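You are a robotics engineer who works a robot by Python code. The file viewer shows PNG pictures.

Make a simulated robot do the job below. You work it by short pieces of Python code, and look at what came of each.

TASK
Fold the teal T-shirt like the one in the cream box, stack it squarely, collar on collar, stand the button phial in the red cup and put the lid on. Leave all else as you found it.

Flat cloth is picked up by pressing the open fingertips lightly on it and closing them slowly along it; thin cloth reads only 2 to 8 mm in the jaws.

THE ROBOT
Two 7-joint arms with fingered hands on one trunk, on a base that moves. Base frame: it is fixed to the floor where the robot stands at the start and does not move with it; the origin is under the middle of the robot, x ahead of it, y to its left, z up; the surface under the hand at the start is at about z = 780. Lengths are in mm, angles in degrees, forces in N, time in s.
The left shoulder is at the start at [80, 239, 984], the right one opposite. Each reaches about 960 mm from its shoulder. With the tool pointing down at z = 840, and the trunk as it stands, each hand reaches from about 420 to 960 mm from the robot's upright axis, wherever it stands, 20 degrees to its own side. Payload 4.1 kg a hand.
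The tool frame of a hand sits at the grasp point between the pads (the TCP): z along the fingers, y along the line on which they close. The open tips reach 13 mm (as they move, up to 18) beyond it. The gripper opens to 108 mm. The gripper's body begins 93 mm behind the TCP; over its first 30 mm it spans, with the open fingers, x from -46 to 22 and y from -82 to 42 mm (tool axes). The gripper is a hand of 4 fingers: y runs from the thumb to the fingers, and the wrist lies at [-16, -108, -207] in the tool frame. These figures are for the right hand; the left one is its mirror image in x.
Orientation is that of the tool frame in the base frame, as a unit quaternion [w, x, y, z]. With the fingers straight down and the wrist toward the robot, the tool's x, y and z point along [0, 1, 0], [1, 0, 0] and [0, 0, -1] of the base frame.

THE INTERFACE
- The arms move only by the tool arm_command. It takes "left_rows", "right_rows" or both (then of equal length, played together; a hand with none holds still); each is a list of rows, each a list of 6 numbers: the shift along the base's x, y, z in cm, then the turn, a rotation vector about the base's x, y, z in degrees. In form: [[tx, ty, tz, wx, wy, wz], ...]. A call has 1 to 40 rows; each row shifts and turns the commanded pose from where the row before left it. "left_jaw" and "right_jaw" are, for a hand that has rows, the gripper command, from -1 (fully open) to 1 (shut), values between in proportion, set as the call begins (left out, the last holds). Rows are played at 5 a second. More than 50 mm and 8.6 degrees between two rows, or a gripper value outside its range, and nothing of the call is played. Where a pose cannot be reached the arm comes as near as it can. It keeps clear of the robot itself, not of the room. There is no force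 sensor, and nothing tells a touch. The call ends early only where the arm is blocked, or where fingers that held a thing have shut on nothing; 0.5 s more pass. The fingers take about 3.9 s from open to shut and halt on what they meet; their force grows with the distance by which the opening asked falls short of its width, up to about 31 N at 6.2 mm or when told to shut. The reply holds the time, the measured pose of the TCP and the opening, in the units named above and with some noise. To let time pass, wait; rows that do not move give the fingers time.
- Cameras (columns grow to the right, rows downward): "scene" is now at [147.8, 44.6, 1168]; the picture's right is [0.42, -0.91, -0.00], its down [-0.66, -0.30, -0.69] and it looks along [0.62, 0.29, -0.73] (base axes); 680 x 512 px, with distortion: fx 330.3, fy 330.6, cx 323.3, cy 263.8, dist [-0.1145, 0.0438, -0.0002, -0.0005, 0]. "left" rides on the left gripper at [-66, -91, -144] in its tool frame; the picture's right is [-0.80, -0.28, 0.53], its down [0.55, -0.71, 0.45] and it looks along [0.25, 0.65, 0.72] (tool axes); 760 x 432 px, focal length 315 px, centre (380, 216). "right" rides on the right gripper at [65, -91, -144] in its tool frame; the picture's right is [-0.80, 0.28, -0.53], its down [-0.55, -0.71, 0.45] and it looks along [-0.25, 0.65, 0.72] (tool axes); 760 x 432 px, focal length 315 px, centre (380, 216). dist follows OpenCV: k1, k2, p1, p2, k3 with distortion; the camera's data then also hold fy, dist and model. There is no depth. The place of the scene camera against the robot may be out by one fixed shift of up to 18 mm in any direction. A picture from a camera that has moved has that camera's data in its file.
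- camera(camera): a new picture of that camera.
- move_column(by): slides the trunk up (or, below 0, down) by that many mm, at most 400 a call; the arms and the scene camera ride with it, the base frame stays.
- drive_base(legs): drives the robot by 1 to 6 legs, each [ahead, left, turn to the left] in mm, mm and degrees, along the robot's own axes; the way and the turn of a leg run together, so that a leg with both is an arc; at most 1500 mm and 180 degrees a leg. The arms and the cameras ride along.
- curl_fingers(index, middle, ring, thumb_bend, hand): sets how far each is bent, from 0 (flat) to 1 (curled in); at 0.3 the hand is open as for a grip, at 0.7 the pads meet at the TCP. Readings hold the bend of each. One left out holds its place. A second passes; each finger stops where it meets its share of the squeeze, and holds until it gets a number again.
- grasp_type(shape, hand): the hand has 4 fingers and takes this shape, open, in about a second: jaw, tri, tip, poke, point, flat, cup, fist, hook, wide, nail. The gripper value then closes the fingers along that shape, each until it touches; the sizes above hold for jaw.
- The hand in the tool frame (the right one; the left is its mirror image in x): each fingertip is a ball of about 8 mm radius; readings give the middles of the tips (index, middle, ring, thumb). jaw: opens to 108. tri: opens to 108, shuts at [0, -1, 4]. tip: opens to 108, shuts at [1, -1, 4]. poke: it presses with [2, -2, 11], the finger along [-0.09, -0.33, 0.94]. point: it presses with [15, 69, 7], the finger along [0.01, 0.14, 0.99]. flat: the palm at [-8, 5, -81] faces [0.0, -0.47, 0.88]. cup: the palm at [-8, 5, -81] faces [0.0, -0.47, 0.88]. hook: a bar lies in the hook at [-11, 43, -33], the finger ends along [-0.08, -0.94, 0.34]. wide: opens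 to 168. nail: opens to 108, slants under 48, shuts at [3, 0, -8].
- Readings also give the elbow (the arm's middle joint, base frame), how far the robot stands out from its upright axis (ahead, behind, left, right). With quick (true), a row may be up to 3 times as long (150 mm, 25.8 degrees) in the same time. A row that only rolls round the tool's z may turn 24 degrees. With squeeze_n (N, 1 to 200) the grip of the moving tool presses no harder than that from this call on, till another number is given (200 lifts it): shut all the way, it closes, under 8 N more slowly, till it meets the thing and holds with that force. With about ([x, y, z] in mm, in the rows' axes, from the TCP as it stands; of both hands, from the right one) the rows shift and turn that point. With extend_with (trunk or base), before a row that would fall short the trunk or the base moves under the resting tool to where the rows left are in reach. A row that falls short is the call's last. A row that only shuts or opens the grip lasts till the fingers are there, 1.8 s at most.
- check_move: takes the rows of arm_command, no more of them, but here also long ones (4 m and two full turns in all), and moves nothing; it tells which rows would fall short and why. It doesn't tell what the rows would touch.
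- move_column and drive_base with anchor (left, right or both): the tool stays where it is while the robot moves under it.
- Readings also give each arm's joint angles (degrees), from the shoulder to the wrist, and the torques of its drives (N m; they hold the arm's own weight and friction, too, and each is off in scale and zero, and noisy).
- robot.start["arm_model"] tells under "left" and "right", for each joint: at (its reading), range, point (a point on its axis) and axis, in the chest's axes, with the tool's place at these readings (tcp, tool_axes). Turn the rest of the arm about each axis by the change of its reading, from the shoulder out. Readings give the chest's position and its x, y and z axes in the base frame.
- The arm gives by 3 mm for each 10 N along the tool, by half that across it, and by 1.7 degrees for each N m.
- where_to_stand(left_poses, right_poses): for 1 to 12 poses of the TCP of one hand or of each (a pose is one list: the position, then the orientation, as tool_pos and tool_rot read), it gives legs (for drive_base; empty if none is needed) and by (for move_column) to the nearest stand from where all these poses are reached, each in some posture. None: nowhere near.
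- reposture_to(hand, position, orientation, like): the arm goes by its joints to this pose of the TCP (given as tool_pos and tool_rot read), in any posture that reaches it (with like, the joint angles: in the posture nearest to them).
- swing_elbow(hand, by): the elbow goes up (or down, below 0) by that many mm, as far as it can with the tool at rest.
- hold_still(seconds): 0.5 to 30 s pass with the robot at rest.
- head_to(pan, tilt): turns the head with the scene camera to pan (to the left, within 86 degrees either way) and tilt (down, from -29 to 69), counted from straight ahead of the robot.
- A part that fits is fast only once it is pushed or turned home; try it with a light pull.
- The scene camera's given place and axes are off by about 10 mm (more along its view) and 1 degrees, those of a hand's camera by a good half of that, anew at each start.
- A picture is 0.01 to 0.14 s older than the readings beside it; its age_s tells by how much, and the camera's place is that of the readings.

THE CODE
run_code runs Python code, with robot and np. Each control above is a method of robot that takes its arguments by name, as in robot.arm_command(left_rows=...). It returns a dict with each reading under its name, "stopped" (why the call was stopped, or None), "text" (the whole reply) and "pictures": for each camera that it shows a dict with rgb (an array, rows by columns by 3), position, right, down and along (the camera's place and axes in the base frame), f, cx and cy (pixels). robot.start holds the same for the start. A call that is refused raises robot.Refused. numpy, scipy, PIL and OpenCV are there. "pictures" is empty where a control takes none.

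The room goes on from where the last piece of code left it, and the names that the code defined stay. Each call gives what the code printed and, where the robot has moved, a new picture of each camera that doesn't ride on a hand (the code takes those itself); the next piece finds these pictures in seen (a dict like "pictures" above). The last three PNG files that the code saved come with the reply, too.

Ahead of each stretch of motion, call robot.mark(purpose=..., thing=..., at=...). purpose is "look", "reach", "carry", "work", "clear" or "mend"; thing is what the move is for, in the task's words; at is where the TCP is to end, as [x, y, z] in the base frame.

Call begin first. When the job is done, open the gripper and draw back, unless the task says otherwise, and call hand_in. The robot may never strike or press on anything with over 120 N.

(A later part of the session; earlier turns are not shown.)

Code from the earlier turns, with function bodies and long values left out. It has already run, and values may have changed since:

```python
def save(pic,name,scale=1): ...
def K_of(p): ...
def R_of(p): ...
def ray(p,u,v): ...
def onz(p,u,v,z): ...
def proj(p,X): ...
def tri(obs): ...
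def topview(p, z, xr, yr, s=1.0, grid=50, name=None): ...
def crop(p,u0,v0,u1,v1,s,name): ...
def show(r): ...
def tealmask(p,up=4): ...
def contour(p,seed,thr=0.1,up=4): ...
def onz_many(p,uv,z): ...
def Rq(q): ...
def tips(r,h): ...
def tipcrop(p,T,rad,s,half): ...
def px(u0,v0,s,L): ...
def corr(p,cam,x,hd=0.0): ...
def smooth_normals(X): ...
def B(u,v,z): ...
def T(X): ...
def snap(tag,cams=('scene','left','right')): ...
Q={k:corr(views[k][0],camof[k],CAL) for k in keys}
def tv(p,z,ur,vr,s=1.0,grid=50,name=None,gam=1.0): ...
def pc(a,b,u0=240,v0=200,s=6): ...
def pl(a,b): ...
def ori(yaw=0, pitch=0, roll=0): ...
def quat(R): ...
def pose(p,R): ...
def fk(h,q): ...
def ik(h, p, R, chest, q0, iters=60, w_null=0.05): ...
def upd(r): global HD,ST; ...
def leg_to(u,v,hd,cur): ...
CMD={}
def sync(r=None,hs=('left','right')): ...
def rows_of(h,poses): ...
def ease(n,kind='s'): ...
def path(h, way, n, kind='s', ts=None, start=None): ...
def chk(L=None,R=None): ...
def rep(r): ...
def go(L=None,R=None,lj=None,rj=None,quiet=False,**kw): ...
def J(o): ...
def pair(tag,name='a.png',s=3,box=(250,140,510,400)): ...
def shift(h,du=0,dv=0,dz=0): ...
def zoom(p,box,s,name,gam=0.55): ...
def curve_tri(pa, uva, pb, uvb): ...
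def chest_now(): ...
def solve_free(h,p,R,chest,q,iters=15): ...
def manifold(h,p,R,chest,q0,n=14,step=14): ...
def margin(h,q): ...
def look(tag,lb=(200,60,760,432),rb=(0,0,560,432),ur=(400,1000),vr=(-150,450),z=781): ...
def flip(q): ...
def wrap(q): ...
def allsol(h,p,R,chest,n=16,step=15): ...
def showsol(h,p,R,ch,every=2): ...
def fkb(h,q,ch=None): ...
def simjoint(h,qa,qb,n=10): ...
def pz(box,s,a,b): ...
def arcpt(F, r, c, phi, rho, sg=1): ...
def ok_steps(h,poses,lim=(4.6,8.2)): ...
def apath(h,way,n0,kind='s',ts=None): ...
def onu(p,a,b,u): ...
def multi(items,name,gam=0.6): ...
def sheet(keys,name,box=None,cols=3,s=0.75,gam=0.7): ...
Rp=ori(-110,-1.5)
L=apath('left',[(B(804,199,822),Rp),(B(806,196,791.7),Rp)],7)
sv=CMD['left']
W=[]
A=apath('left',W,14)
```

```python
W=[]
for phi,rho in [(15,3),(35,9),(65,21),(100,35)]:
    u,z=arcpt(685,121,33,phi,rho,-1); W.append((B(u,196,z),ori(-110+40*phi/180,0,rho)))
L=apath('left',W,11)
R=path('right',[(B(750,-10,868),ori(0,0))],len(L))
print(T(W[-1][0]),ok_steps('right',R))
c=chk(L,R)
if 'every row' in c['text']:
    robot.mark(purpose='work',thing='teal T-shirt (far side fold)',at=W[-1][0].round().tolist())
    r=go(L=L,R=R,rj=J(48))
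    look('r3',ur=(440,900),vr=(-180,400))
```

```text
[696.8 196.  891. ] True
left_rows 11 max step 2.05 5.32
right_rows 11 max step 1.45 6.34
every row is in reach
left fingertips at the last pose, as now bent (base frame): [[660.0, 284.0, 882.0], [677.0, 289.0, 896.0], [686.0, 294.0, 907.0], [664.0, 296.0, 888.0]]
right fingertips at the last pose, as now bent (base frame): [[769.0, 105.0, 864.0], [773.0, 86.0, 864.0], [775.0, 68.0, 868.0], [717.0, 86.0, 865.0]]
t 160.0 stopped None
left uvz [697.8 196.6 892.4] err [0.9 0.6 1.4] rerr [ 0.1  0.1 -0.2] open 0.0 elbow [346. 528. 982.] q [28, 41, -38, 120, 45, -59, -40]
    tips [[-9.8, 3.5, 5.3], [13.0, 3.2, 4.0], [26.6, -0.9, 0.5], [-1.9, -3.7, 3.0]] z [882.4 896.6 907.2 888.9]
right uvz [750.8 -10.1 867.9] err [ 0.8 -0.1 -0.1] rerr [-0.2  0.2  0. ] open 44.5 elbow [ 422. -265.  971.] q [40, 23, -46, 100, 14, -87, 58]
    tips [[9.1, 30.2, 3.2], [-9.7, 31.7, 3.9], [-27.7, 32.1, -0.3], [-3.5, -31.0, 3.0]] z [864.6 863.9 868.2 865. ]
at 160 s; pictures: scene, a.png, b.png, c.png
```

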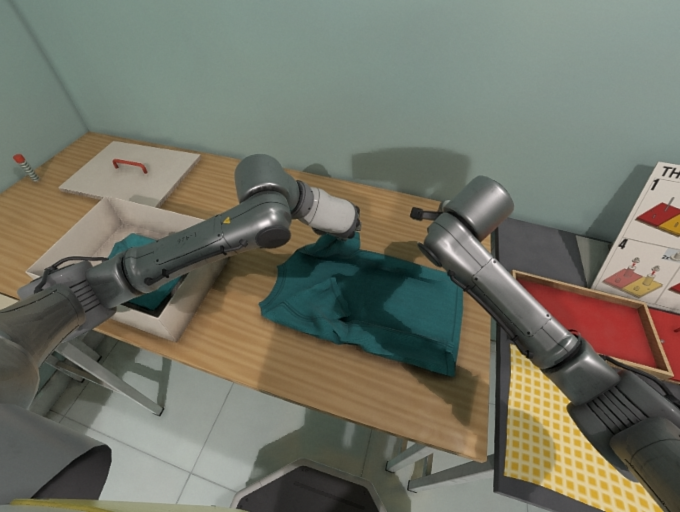

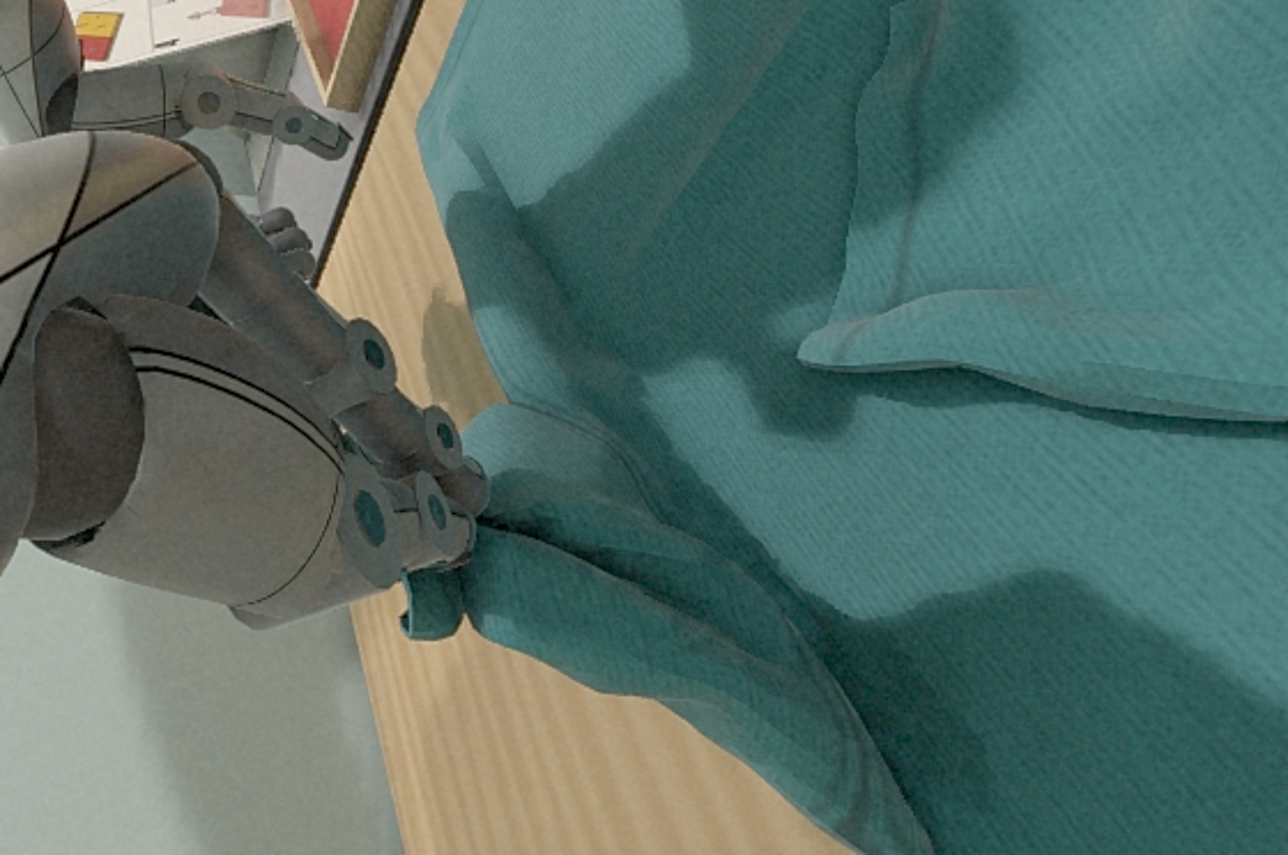

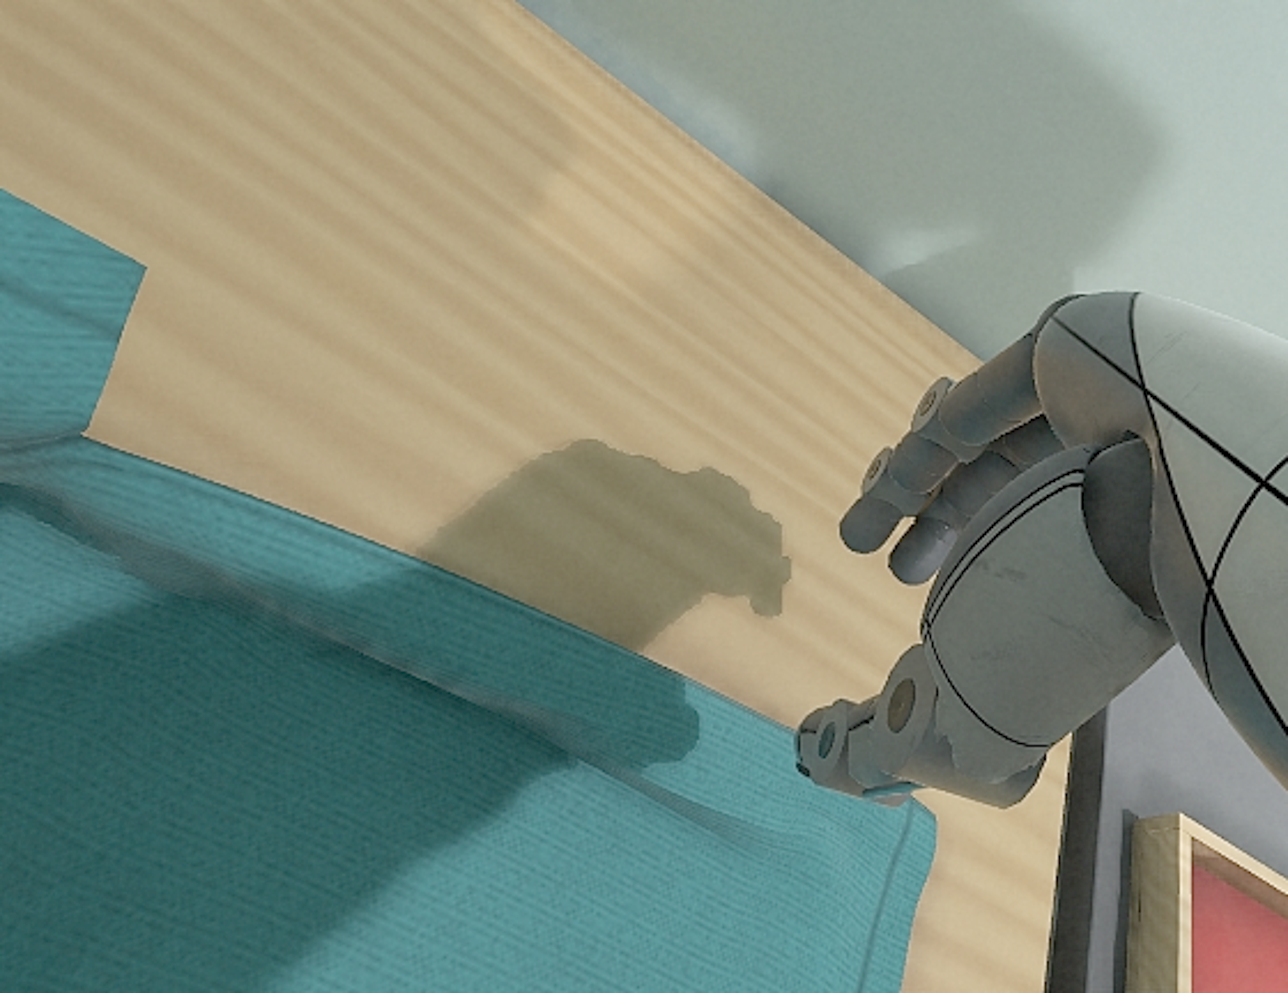

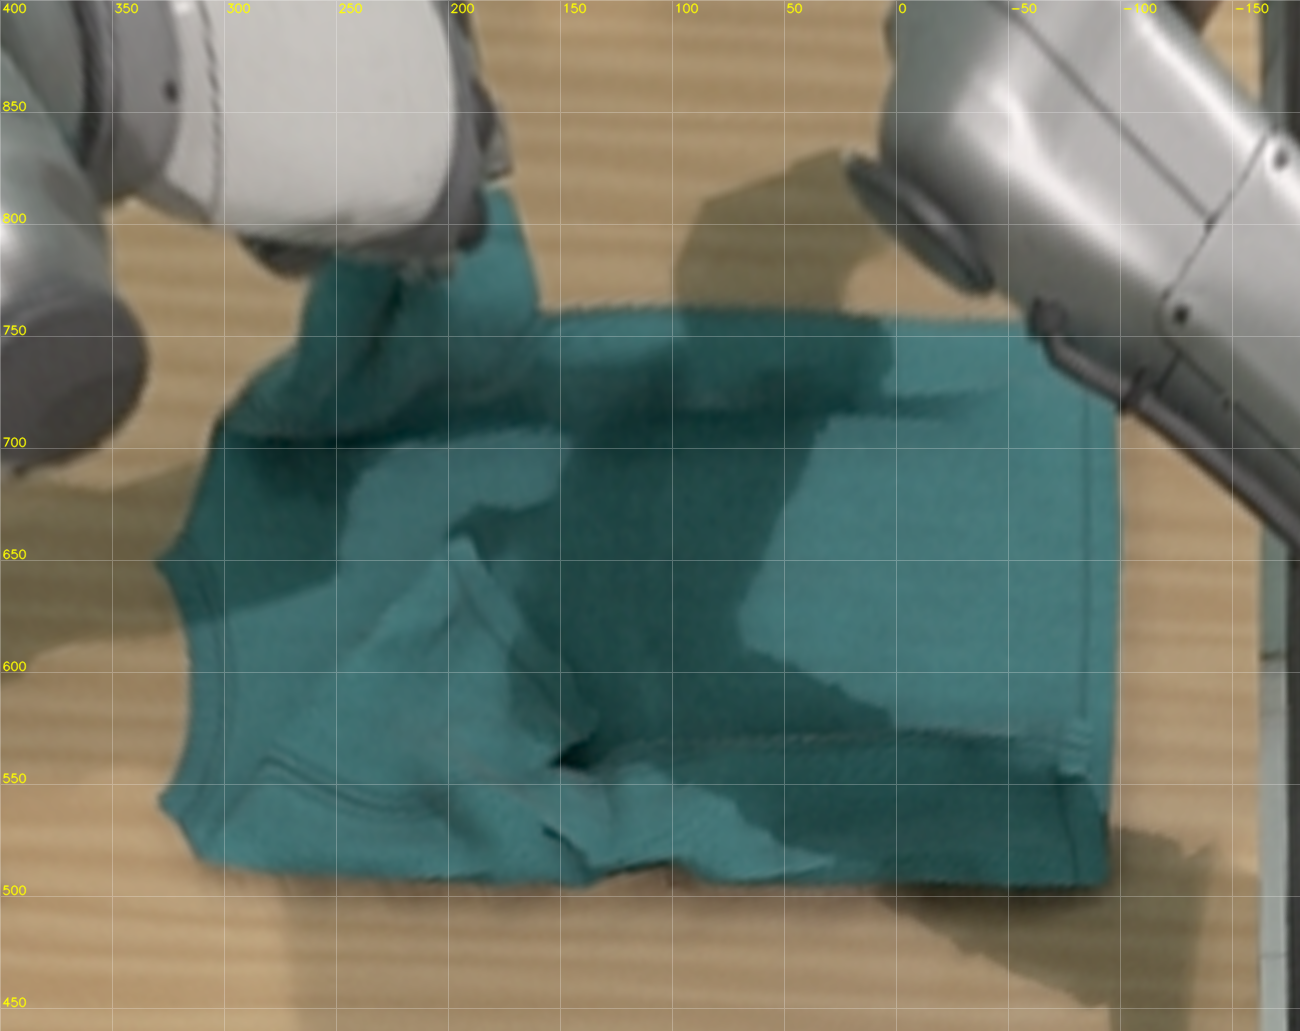

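```python
pl,pr,ps=Q['r3_left'],Q['r3_right'],Q['r3_scene']
lb=(200,60,760,432); rb=(0,0,560,432)
Lp=lambda a,b:(pl,200+a/2.3,60+b/2.3); Rp_=lambda a,b:(pr,a/2.3,b/2.3)
X,res=tri([Lp(507,404),Rp_(85,435)]); print('armpit',T(X),res)
X,res=tri([Lp(417,130),Rp_(937,822)]); print('corner',T(X),res)
edgeR=np.array([(85,435),(250,493),(415,555),(600,638),(800,733),(900,788),(937,822)])/2.3
dense=np.vstack([np.linspace(edgeR[i],edgeR[i+1],60) for i in range(len(edgeR)-1)])
for a,b in [(495,380),(475,335),(462,270),(447,215),(430,175)]:
    best=None
    for d in dense:
        X,res=tri([Lp(a,b),(pr,d[0],d[1])])
        if best is None or res.sum()<best[1]: best=(X,res.sum())
    print((a,b),T(best[0]),best[1])
zoom(pl,(340,80,470,260),6,'a.png',0.6)
```

```text
armpit [709.2 150.7 840.9] [0.3 0.3]
corner [ 748.6 -102.4  779.1] [0.7 0.7]
(495, 380) [714.4 135.3 836.4] 0.0
(475, 335) [722.6 104.9 828.7] 0.0
(462, 270) [738.   45.  805.4] 0.0
(447, 215) [749.  -15.8 787.5] 0.0
(430, 175) [752.5 -60.  781.9] 0.2
at 160 s; pictures: a.png
```

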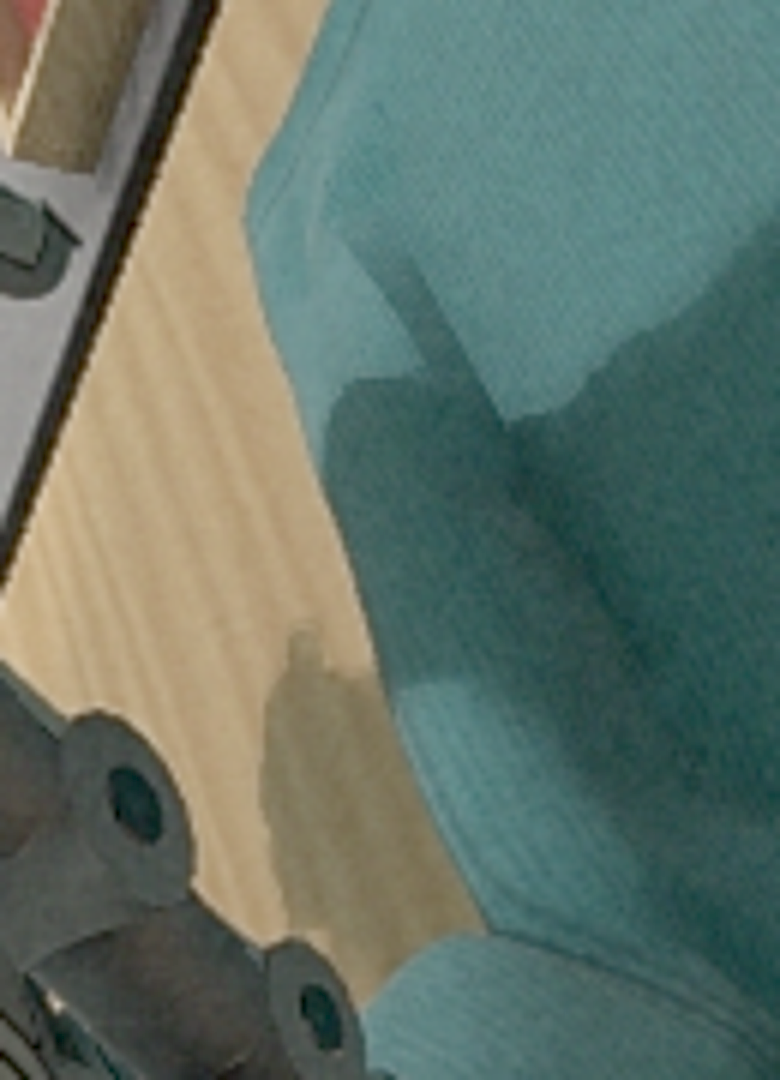

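```python
def fp(u,v,z,R,t=(0,31,4)): return (B(u,v,z)-R@np.array(t,float),R)
Rr=ori(15,-15,6)
way=[fp(782,50,822,ori(12,-12,5)),fp(764,58,792.5,Rr),fp(732,53,792.5,Rr),fp(709,44,803,Rr)]
R=apath('right',way,13)
L=path('left',[(B(688,196,897),ori(-86,0,37))],len(R),kind='in')
for p,Rm in R:
    t=np.array([[9,30,3.5],[-10,31.5,4],[-28,32,0],[-3.5,-31,3]])@Rm.T+p
    print([T(x).round().astype(int).tolist() for x in t])
c=chk(L,R)
```

```text
[[781, 5, 864], [782, -14, 863], [783, -32, 867], [720, -9, 865]]
[[781, 13, 862], [783, -5, 861], [785, -23, 865], [721, -1, 864]]
[[782, 24, 858], [785, 5, 857], [786, -13, 860], [722, 8, 862]]
[[782, 36, 851], [785, 17, 850], [788, -1, 853], [723, 17, 857]]
[[782, 46, 842], [786, 28, 840], [789, 10, 843], [724, 26, 850]]
[[781, 55, 830], [785, 37, 828], [789, 19, 831], [724, 32, 841]]
[[777, 61, 816], [782, 43, 813], [787, 25, 815], [722, 35, 829]]
[[765, 66, 796], [770, 48, 793], [776, 30, 795], [710, 39, 810]]
[[749, 66, 794], [755, 48, 791], [760, 30, 793], [695, 38, 809]]
[[732, 62, 794], [737, 44, 791], [743, 27, 793], [678, 35, 809]]
[[720, 58, 796], [725, 40, 794], [731, 23, 795], [666, 31, 811]]
[[711, 55, 801], [717, 37, 798], [723, 20, 800], [657, 28, 816]]
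[[706, 52, 805], [712, 34, 802], [718, 17, 804], [652, 25, 820]]
left_rows 13 max step 0.13 0.32
right_rows 13 max step 2.28 3.59
every row is in reach
left fingertips at the last pose, as now bent (base frame): [[651.0, 284.0, 888.0], [668.0, 288.0, 902.0], [676.0, 293.0, 914.0], [655.0, 293.0, 894.0]]
right fingertips at the last pose, as now bent (base frame): [[693.0, 148.0, 804.0], [701.0, 131.0, 802.0], [709.0, 114.0, 804.0], [643.0, 114.0, 819.0]]
at 161 s; pictures: scene
```

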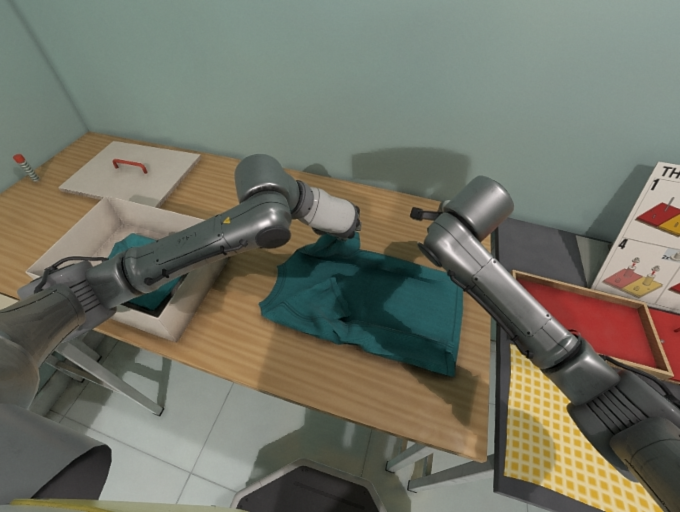

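```python
robot.mark(purpose='reach',thing='teal T-shirt (far side edge)',at=R[-1][0].round().tolist())
r=go(L=L,R=R)
look('r4',ur=(440,900),vr=(-180,400))
```

```text
t 164.2 stopped None
left uvz [689.1 196.9 898. ] err [1.1 0.9 1. ] rerr [0.  0.2 0. ] open 0.0 elbow [336. 527. 974.] q [26, 40, -38, 123, 39, -60, -37]
    tips [[-9.8, 3.5, 5.3], [13.0, 3.2, 4.0], [26.6, -0.9, 0.5], [-1.9, -3.7, 3.0]] z [887.9 902.6 913.5 894.5]
right uvz [681.5  35.7 814.3] err [ 0.3 -0.5 -0.6] rerr [-0.2 -0.4  0.1] open 44.5 elbow [ 411. -257.  957.] q [38, 21, -47, 100, 30, -87, 48]
    tips [[9.1, 30.2, 3.2], [-9.7, 31.7, 3.9], [-27.7, 32.1, -0.3], [-3.5, -31.0, 3.0]] z [804.4 801.6 803.8 818.9]
at 164 s; pictures: scene, a.png, b.png, c.png
```

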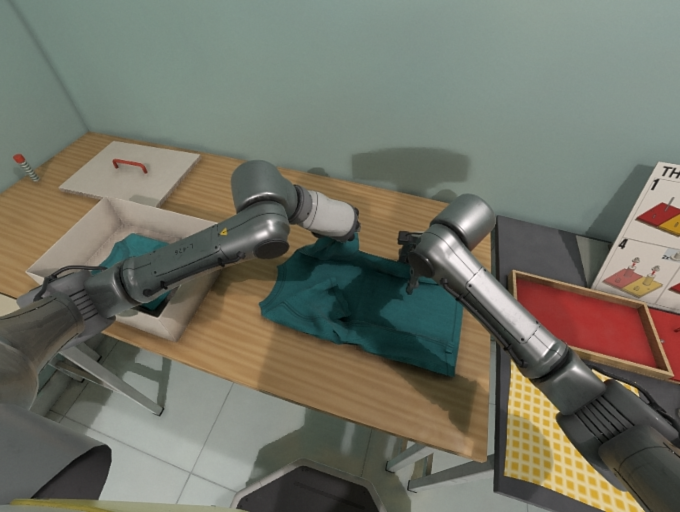

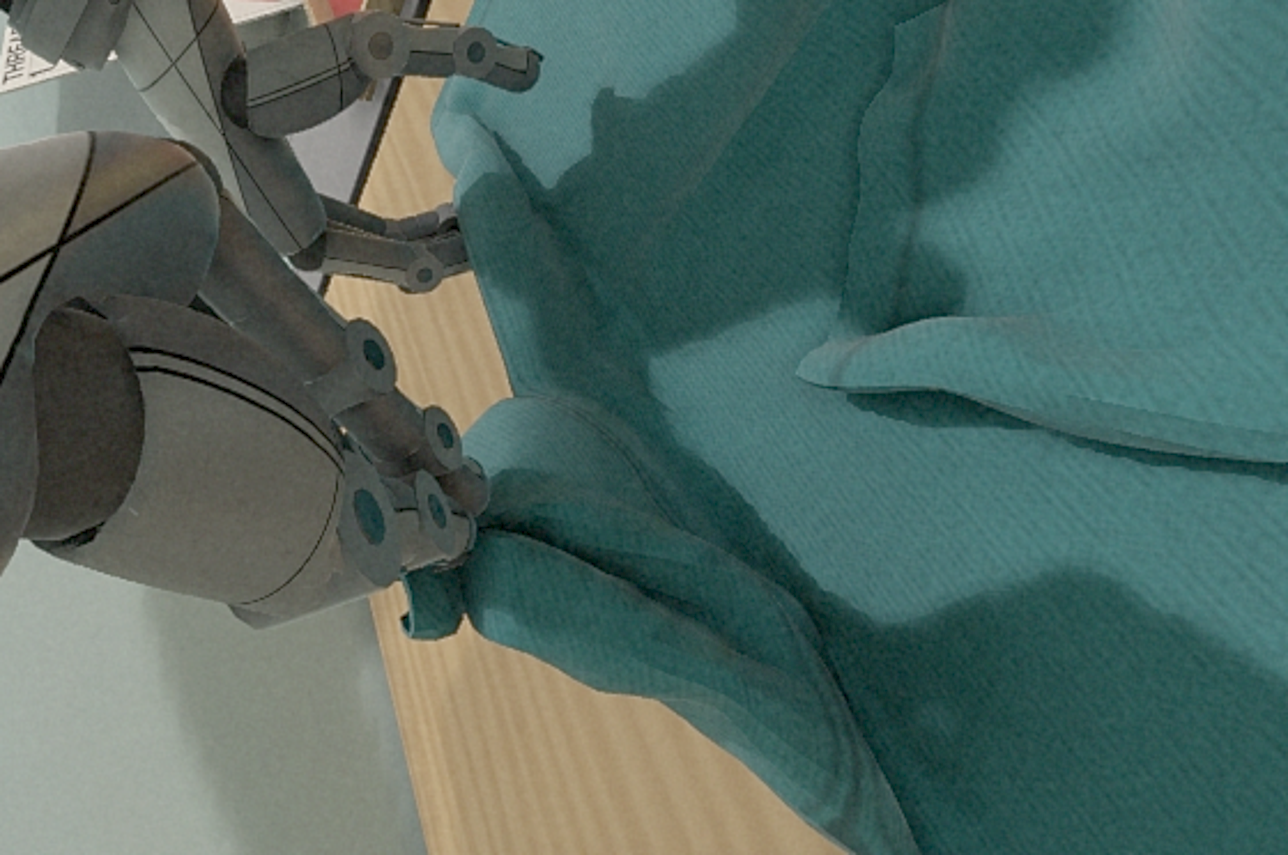

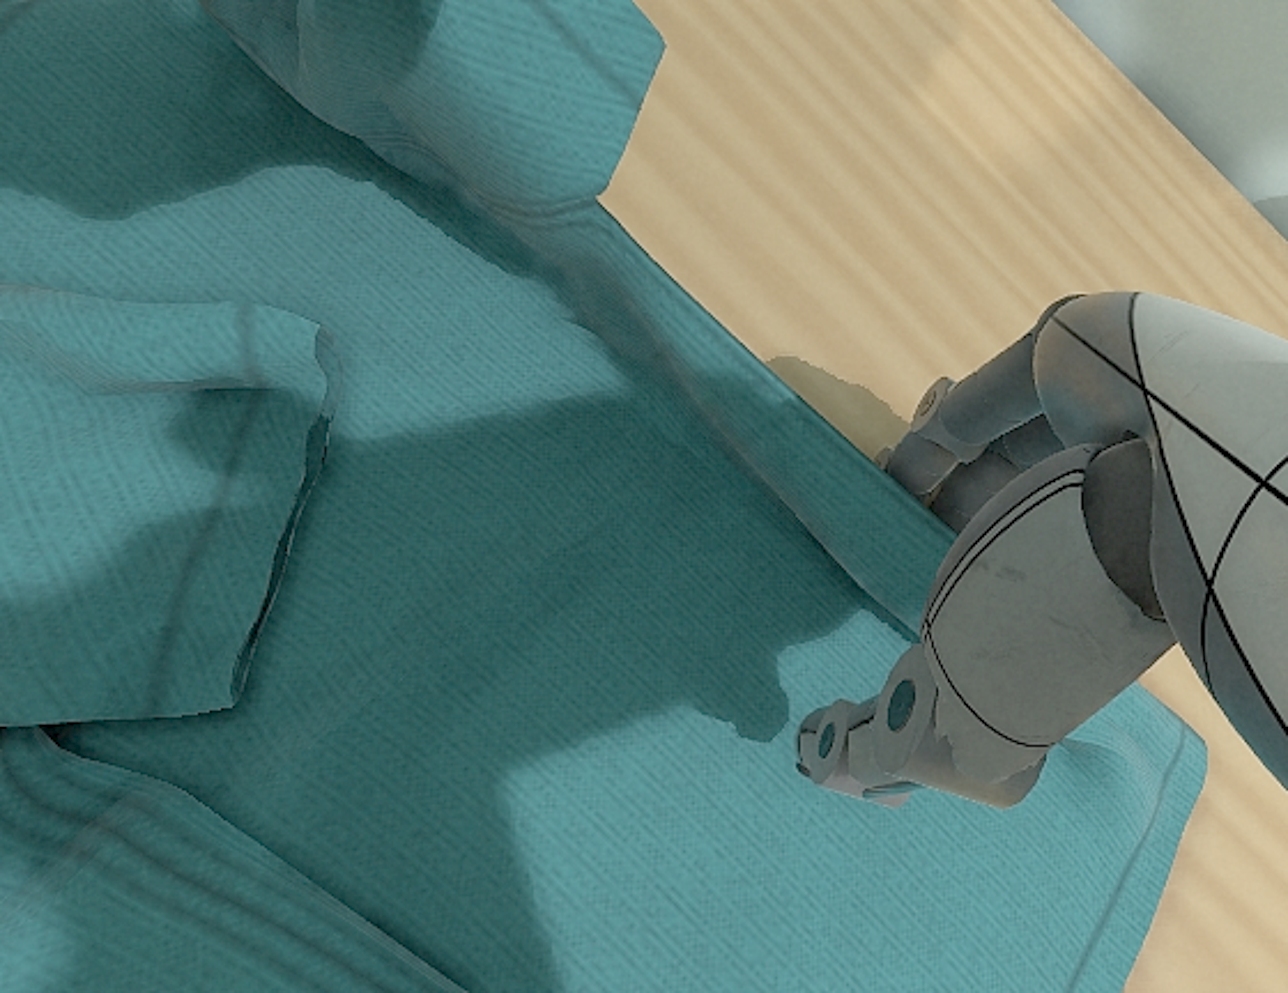

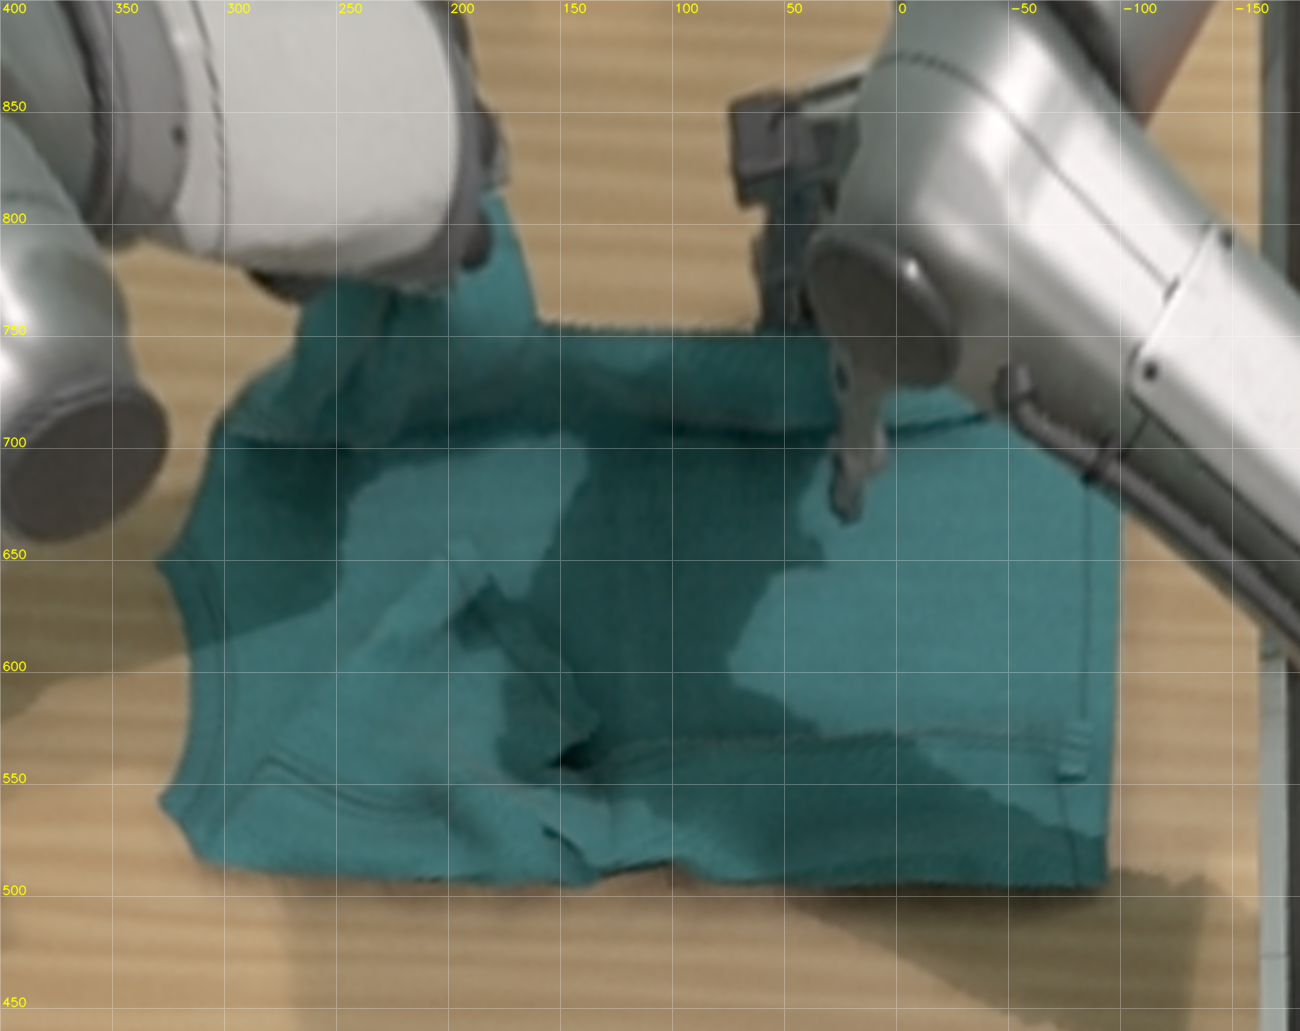

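```python
zoom(Q['r4_left'],(330,60,470,220),6,'d.png',0.6)
Rr=ori(20,-15,7)
R=apath('right',[fp(701,15,805,Rr),fp(699,-22,806,Rr)],7)
L=path('left',[(B(676,196,896),ori(-84,0,40))],len(R))
robot.mark(purpose='work',thing='teal T-shirt (far side fold)',at=R[-1][0].round().tolist())
r=go(L=L,R=R)
look('r5',lb=(300,20,600,260),ur=(440,900),vr=(-180,400))
zoom(Q['r5_left'],(300,20,600,260),4,'a.png',0.6)
```

```text
t 166.3 stopped None
left uvz [676.2 196.2 897.6] err [0.2 0.2 1.6] rerr [ 0.   0.1 -0.1] open 0.0 elbow [317. 524. 959.] q [22, 39, -38, 126, 32, -60, -35]
    tips [[-9.8, 3.5, 5.3], [13.0, 3.2, 4.0], [26.6, -0.9, 0.5], [-1.9, -3.7, 3.0]] z [887.2 902.9 914.3 894.1]
right uvz [672.4 -33.4 817.3] err [ 0.5 -1.  -0.6] rerr [ 0.3 -0.1  0.1] open 44.5 elbow [ 389. -314.  962.] q [34, 29, -42, 106, 37, -85, 40]
    tips [[9.1, 30.2, 3.2], [-9.7, 31.7, 3.9], [-27.7, 32.1, -0.3], [-3.5, -31.0, 3.0]] z [807.6 804.3 806.  821.9]
at 167 s; pictures: scene, b.png, c.png, a.png
```

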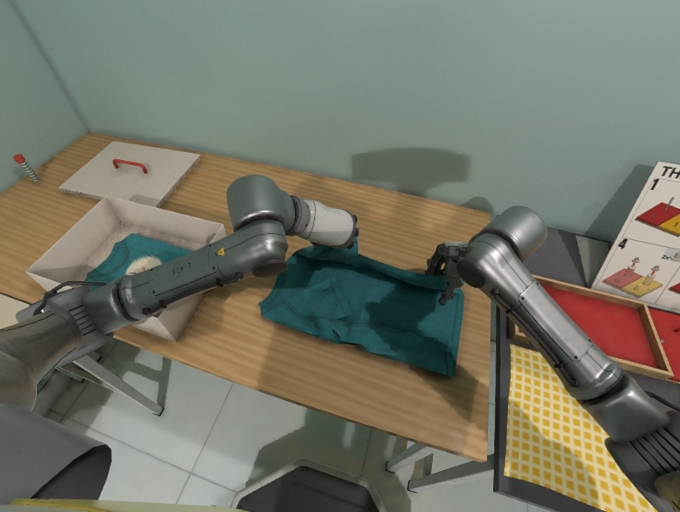

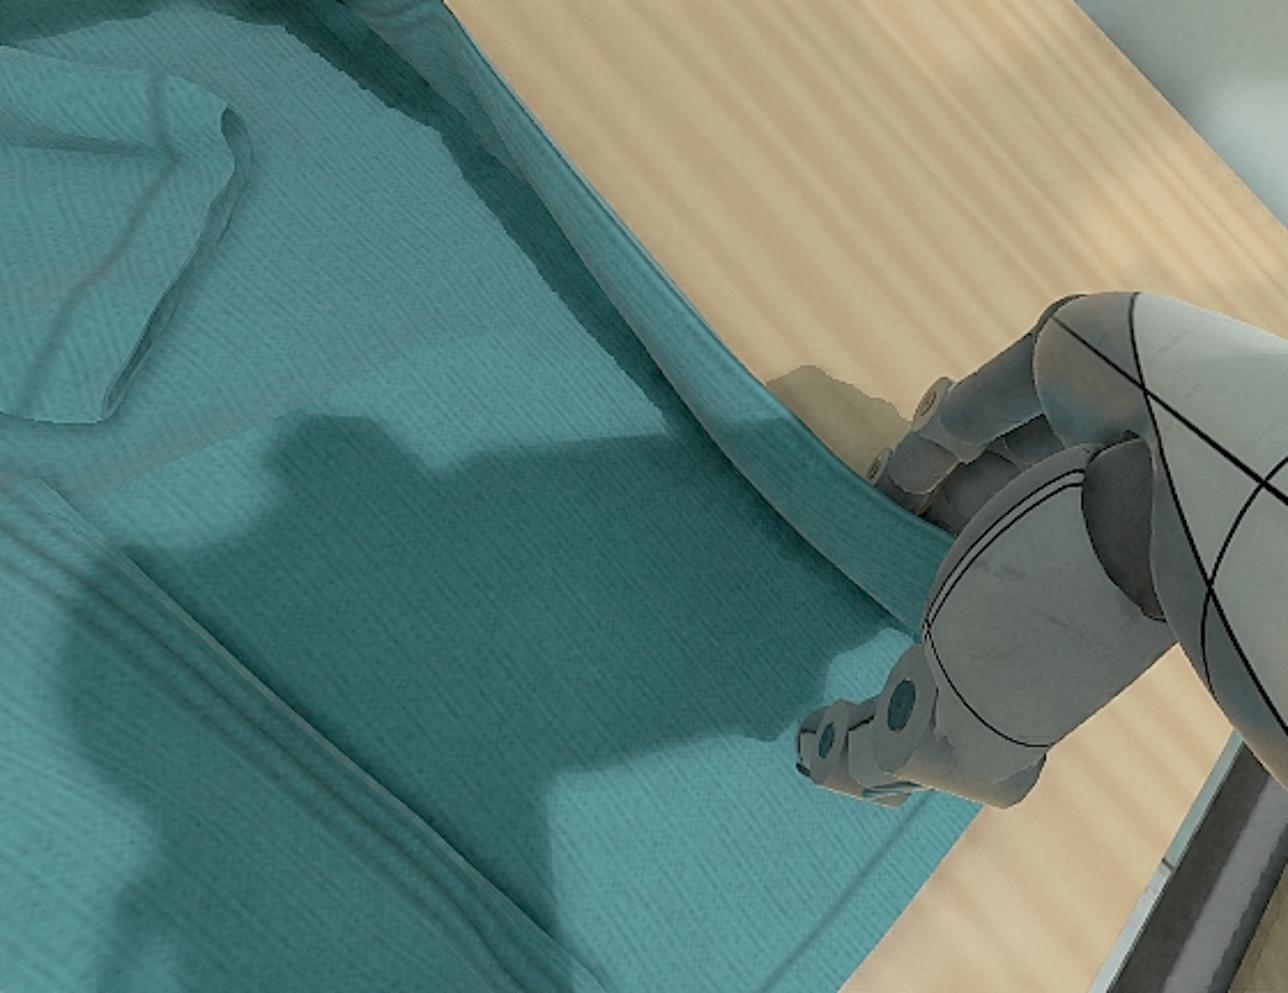

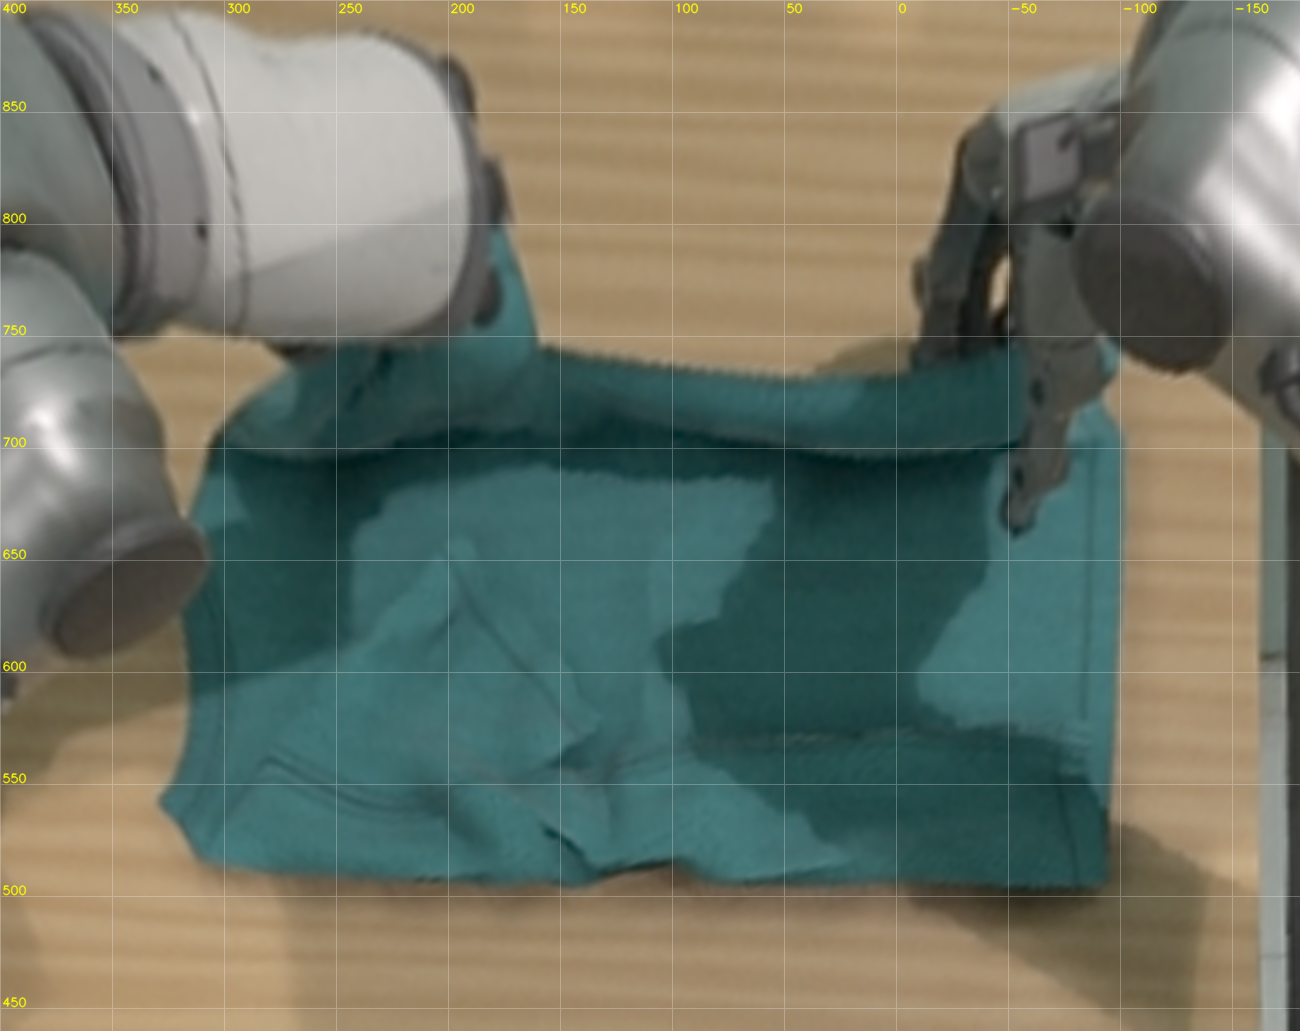

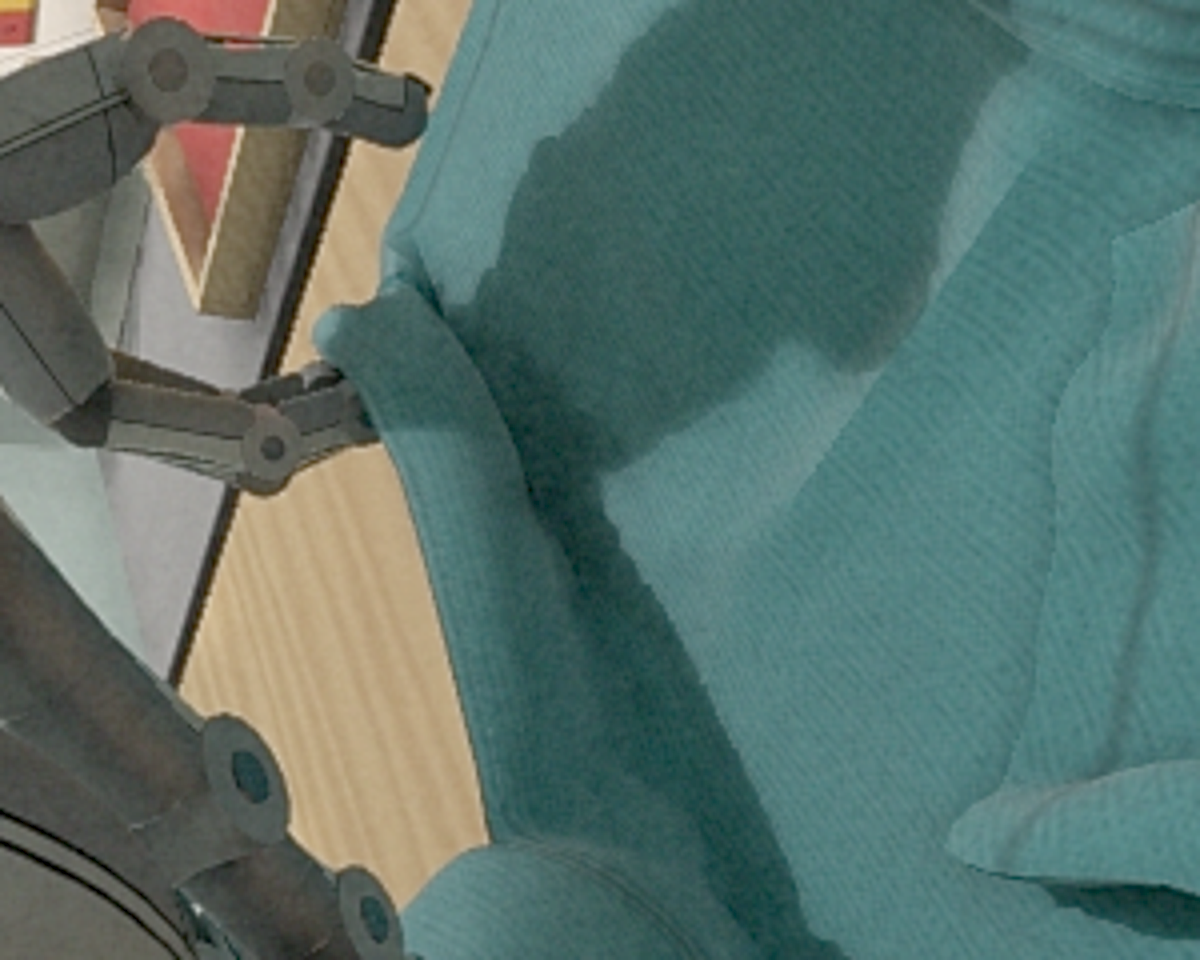

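```python
Rr=ori(6,-15,4)
R=apath('right',[fp(703,-45,809,ori(14,-15,6)),fp(705,-62,815,Rr)],6)
r=go(R=R)
look('r6',lb=(300,20,600,260),ur=(440,900),vr=(-180,400))
zoom(Q['r6_left'],(300,20,600,260),4,'a.png',0.6)
```

```text
t 168.3 stopped None
left uvz [676.5 196.3 897.6] err [0.5 0.3 1.6] rerr [ 0.   0.1 -0.1] open 0.0 elbow [317. 524. 959.] q [22, 39, -38, 126, 32, -60, -35]
    tips [[-9.8, 3.5, 5.3], [13.0, 3.2, 4.0], [26.6, -0.9, 0.5], [-1.6, -2.2, 3.4]] z [887.2 902.9 914.3 894. ]
right uvz [676.1 -66.5 826.9] err [-0.2 -1.2  0. ] rerr [ 0.1  0.1 -0.1] open 44.5 elbow [ 381. -323.  962.] q [32, 30, -41, 108, 31, -91, 51]
    tips [[9.1, 30.2, 3.2], [-9.7, 31.7, 3.9], [-27.7, 32.1, -0.3], [-3.5, -31.0, 3.0]] z [816.6 814.2 816.9 831.8]
at 168 s; pictures: scene, b.png, c.png, a.png
```

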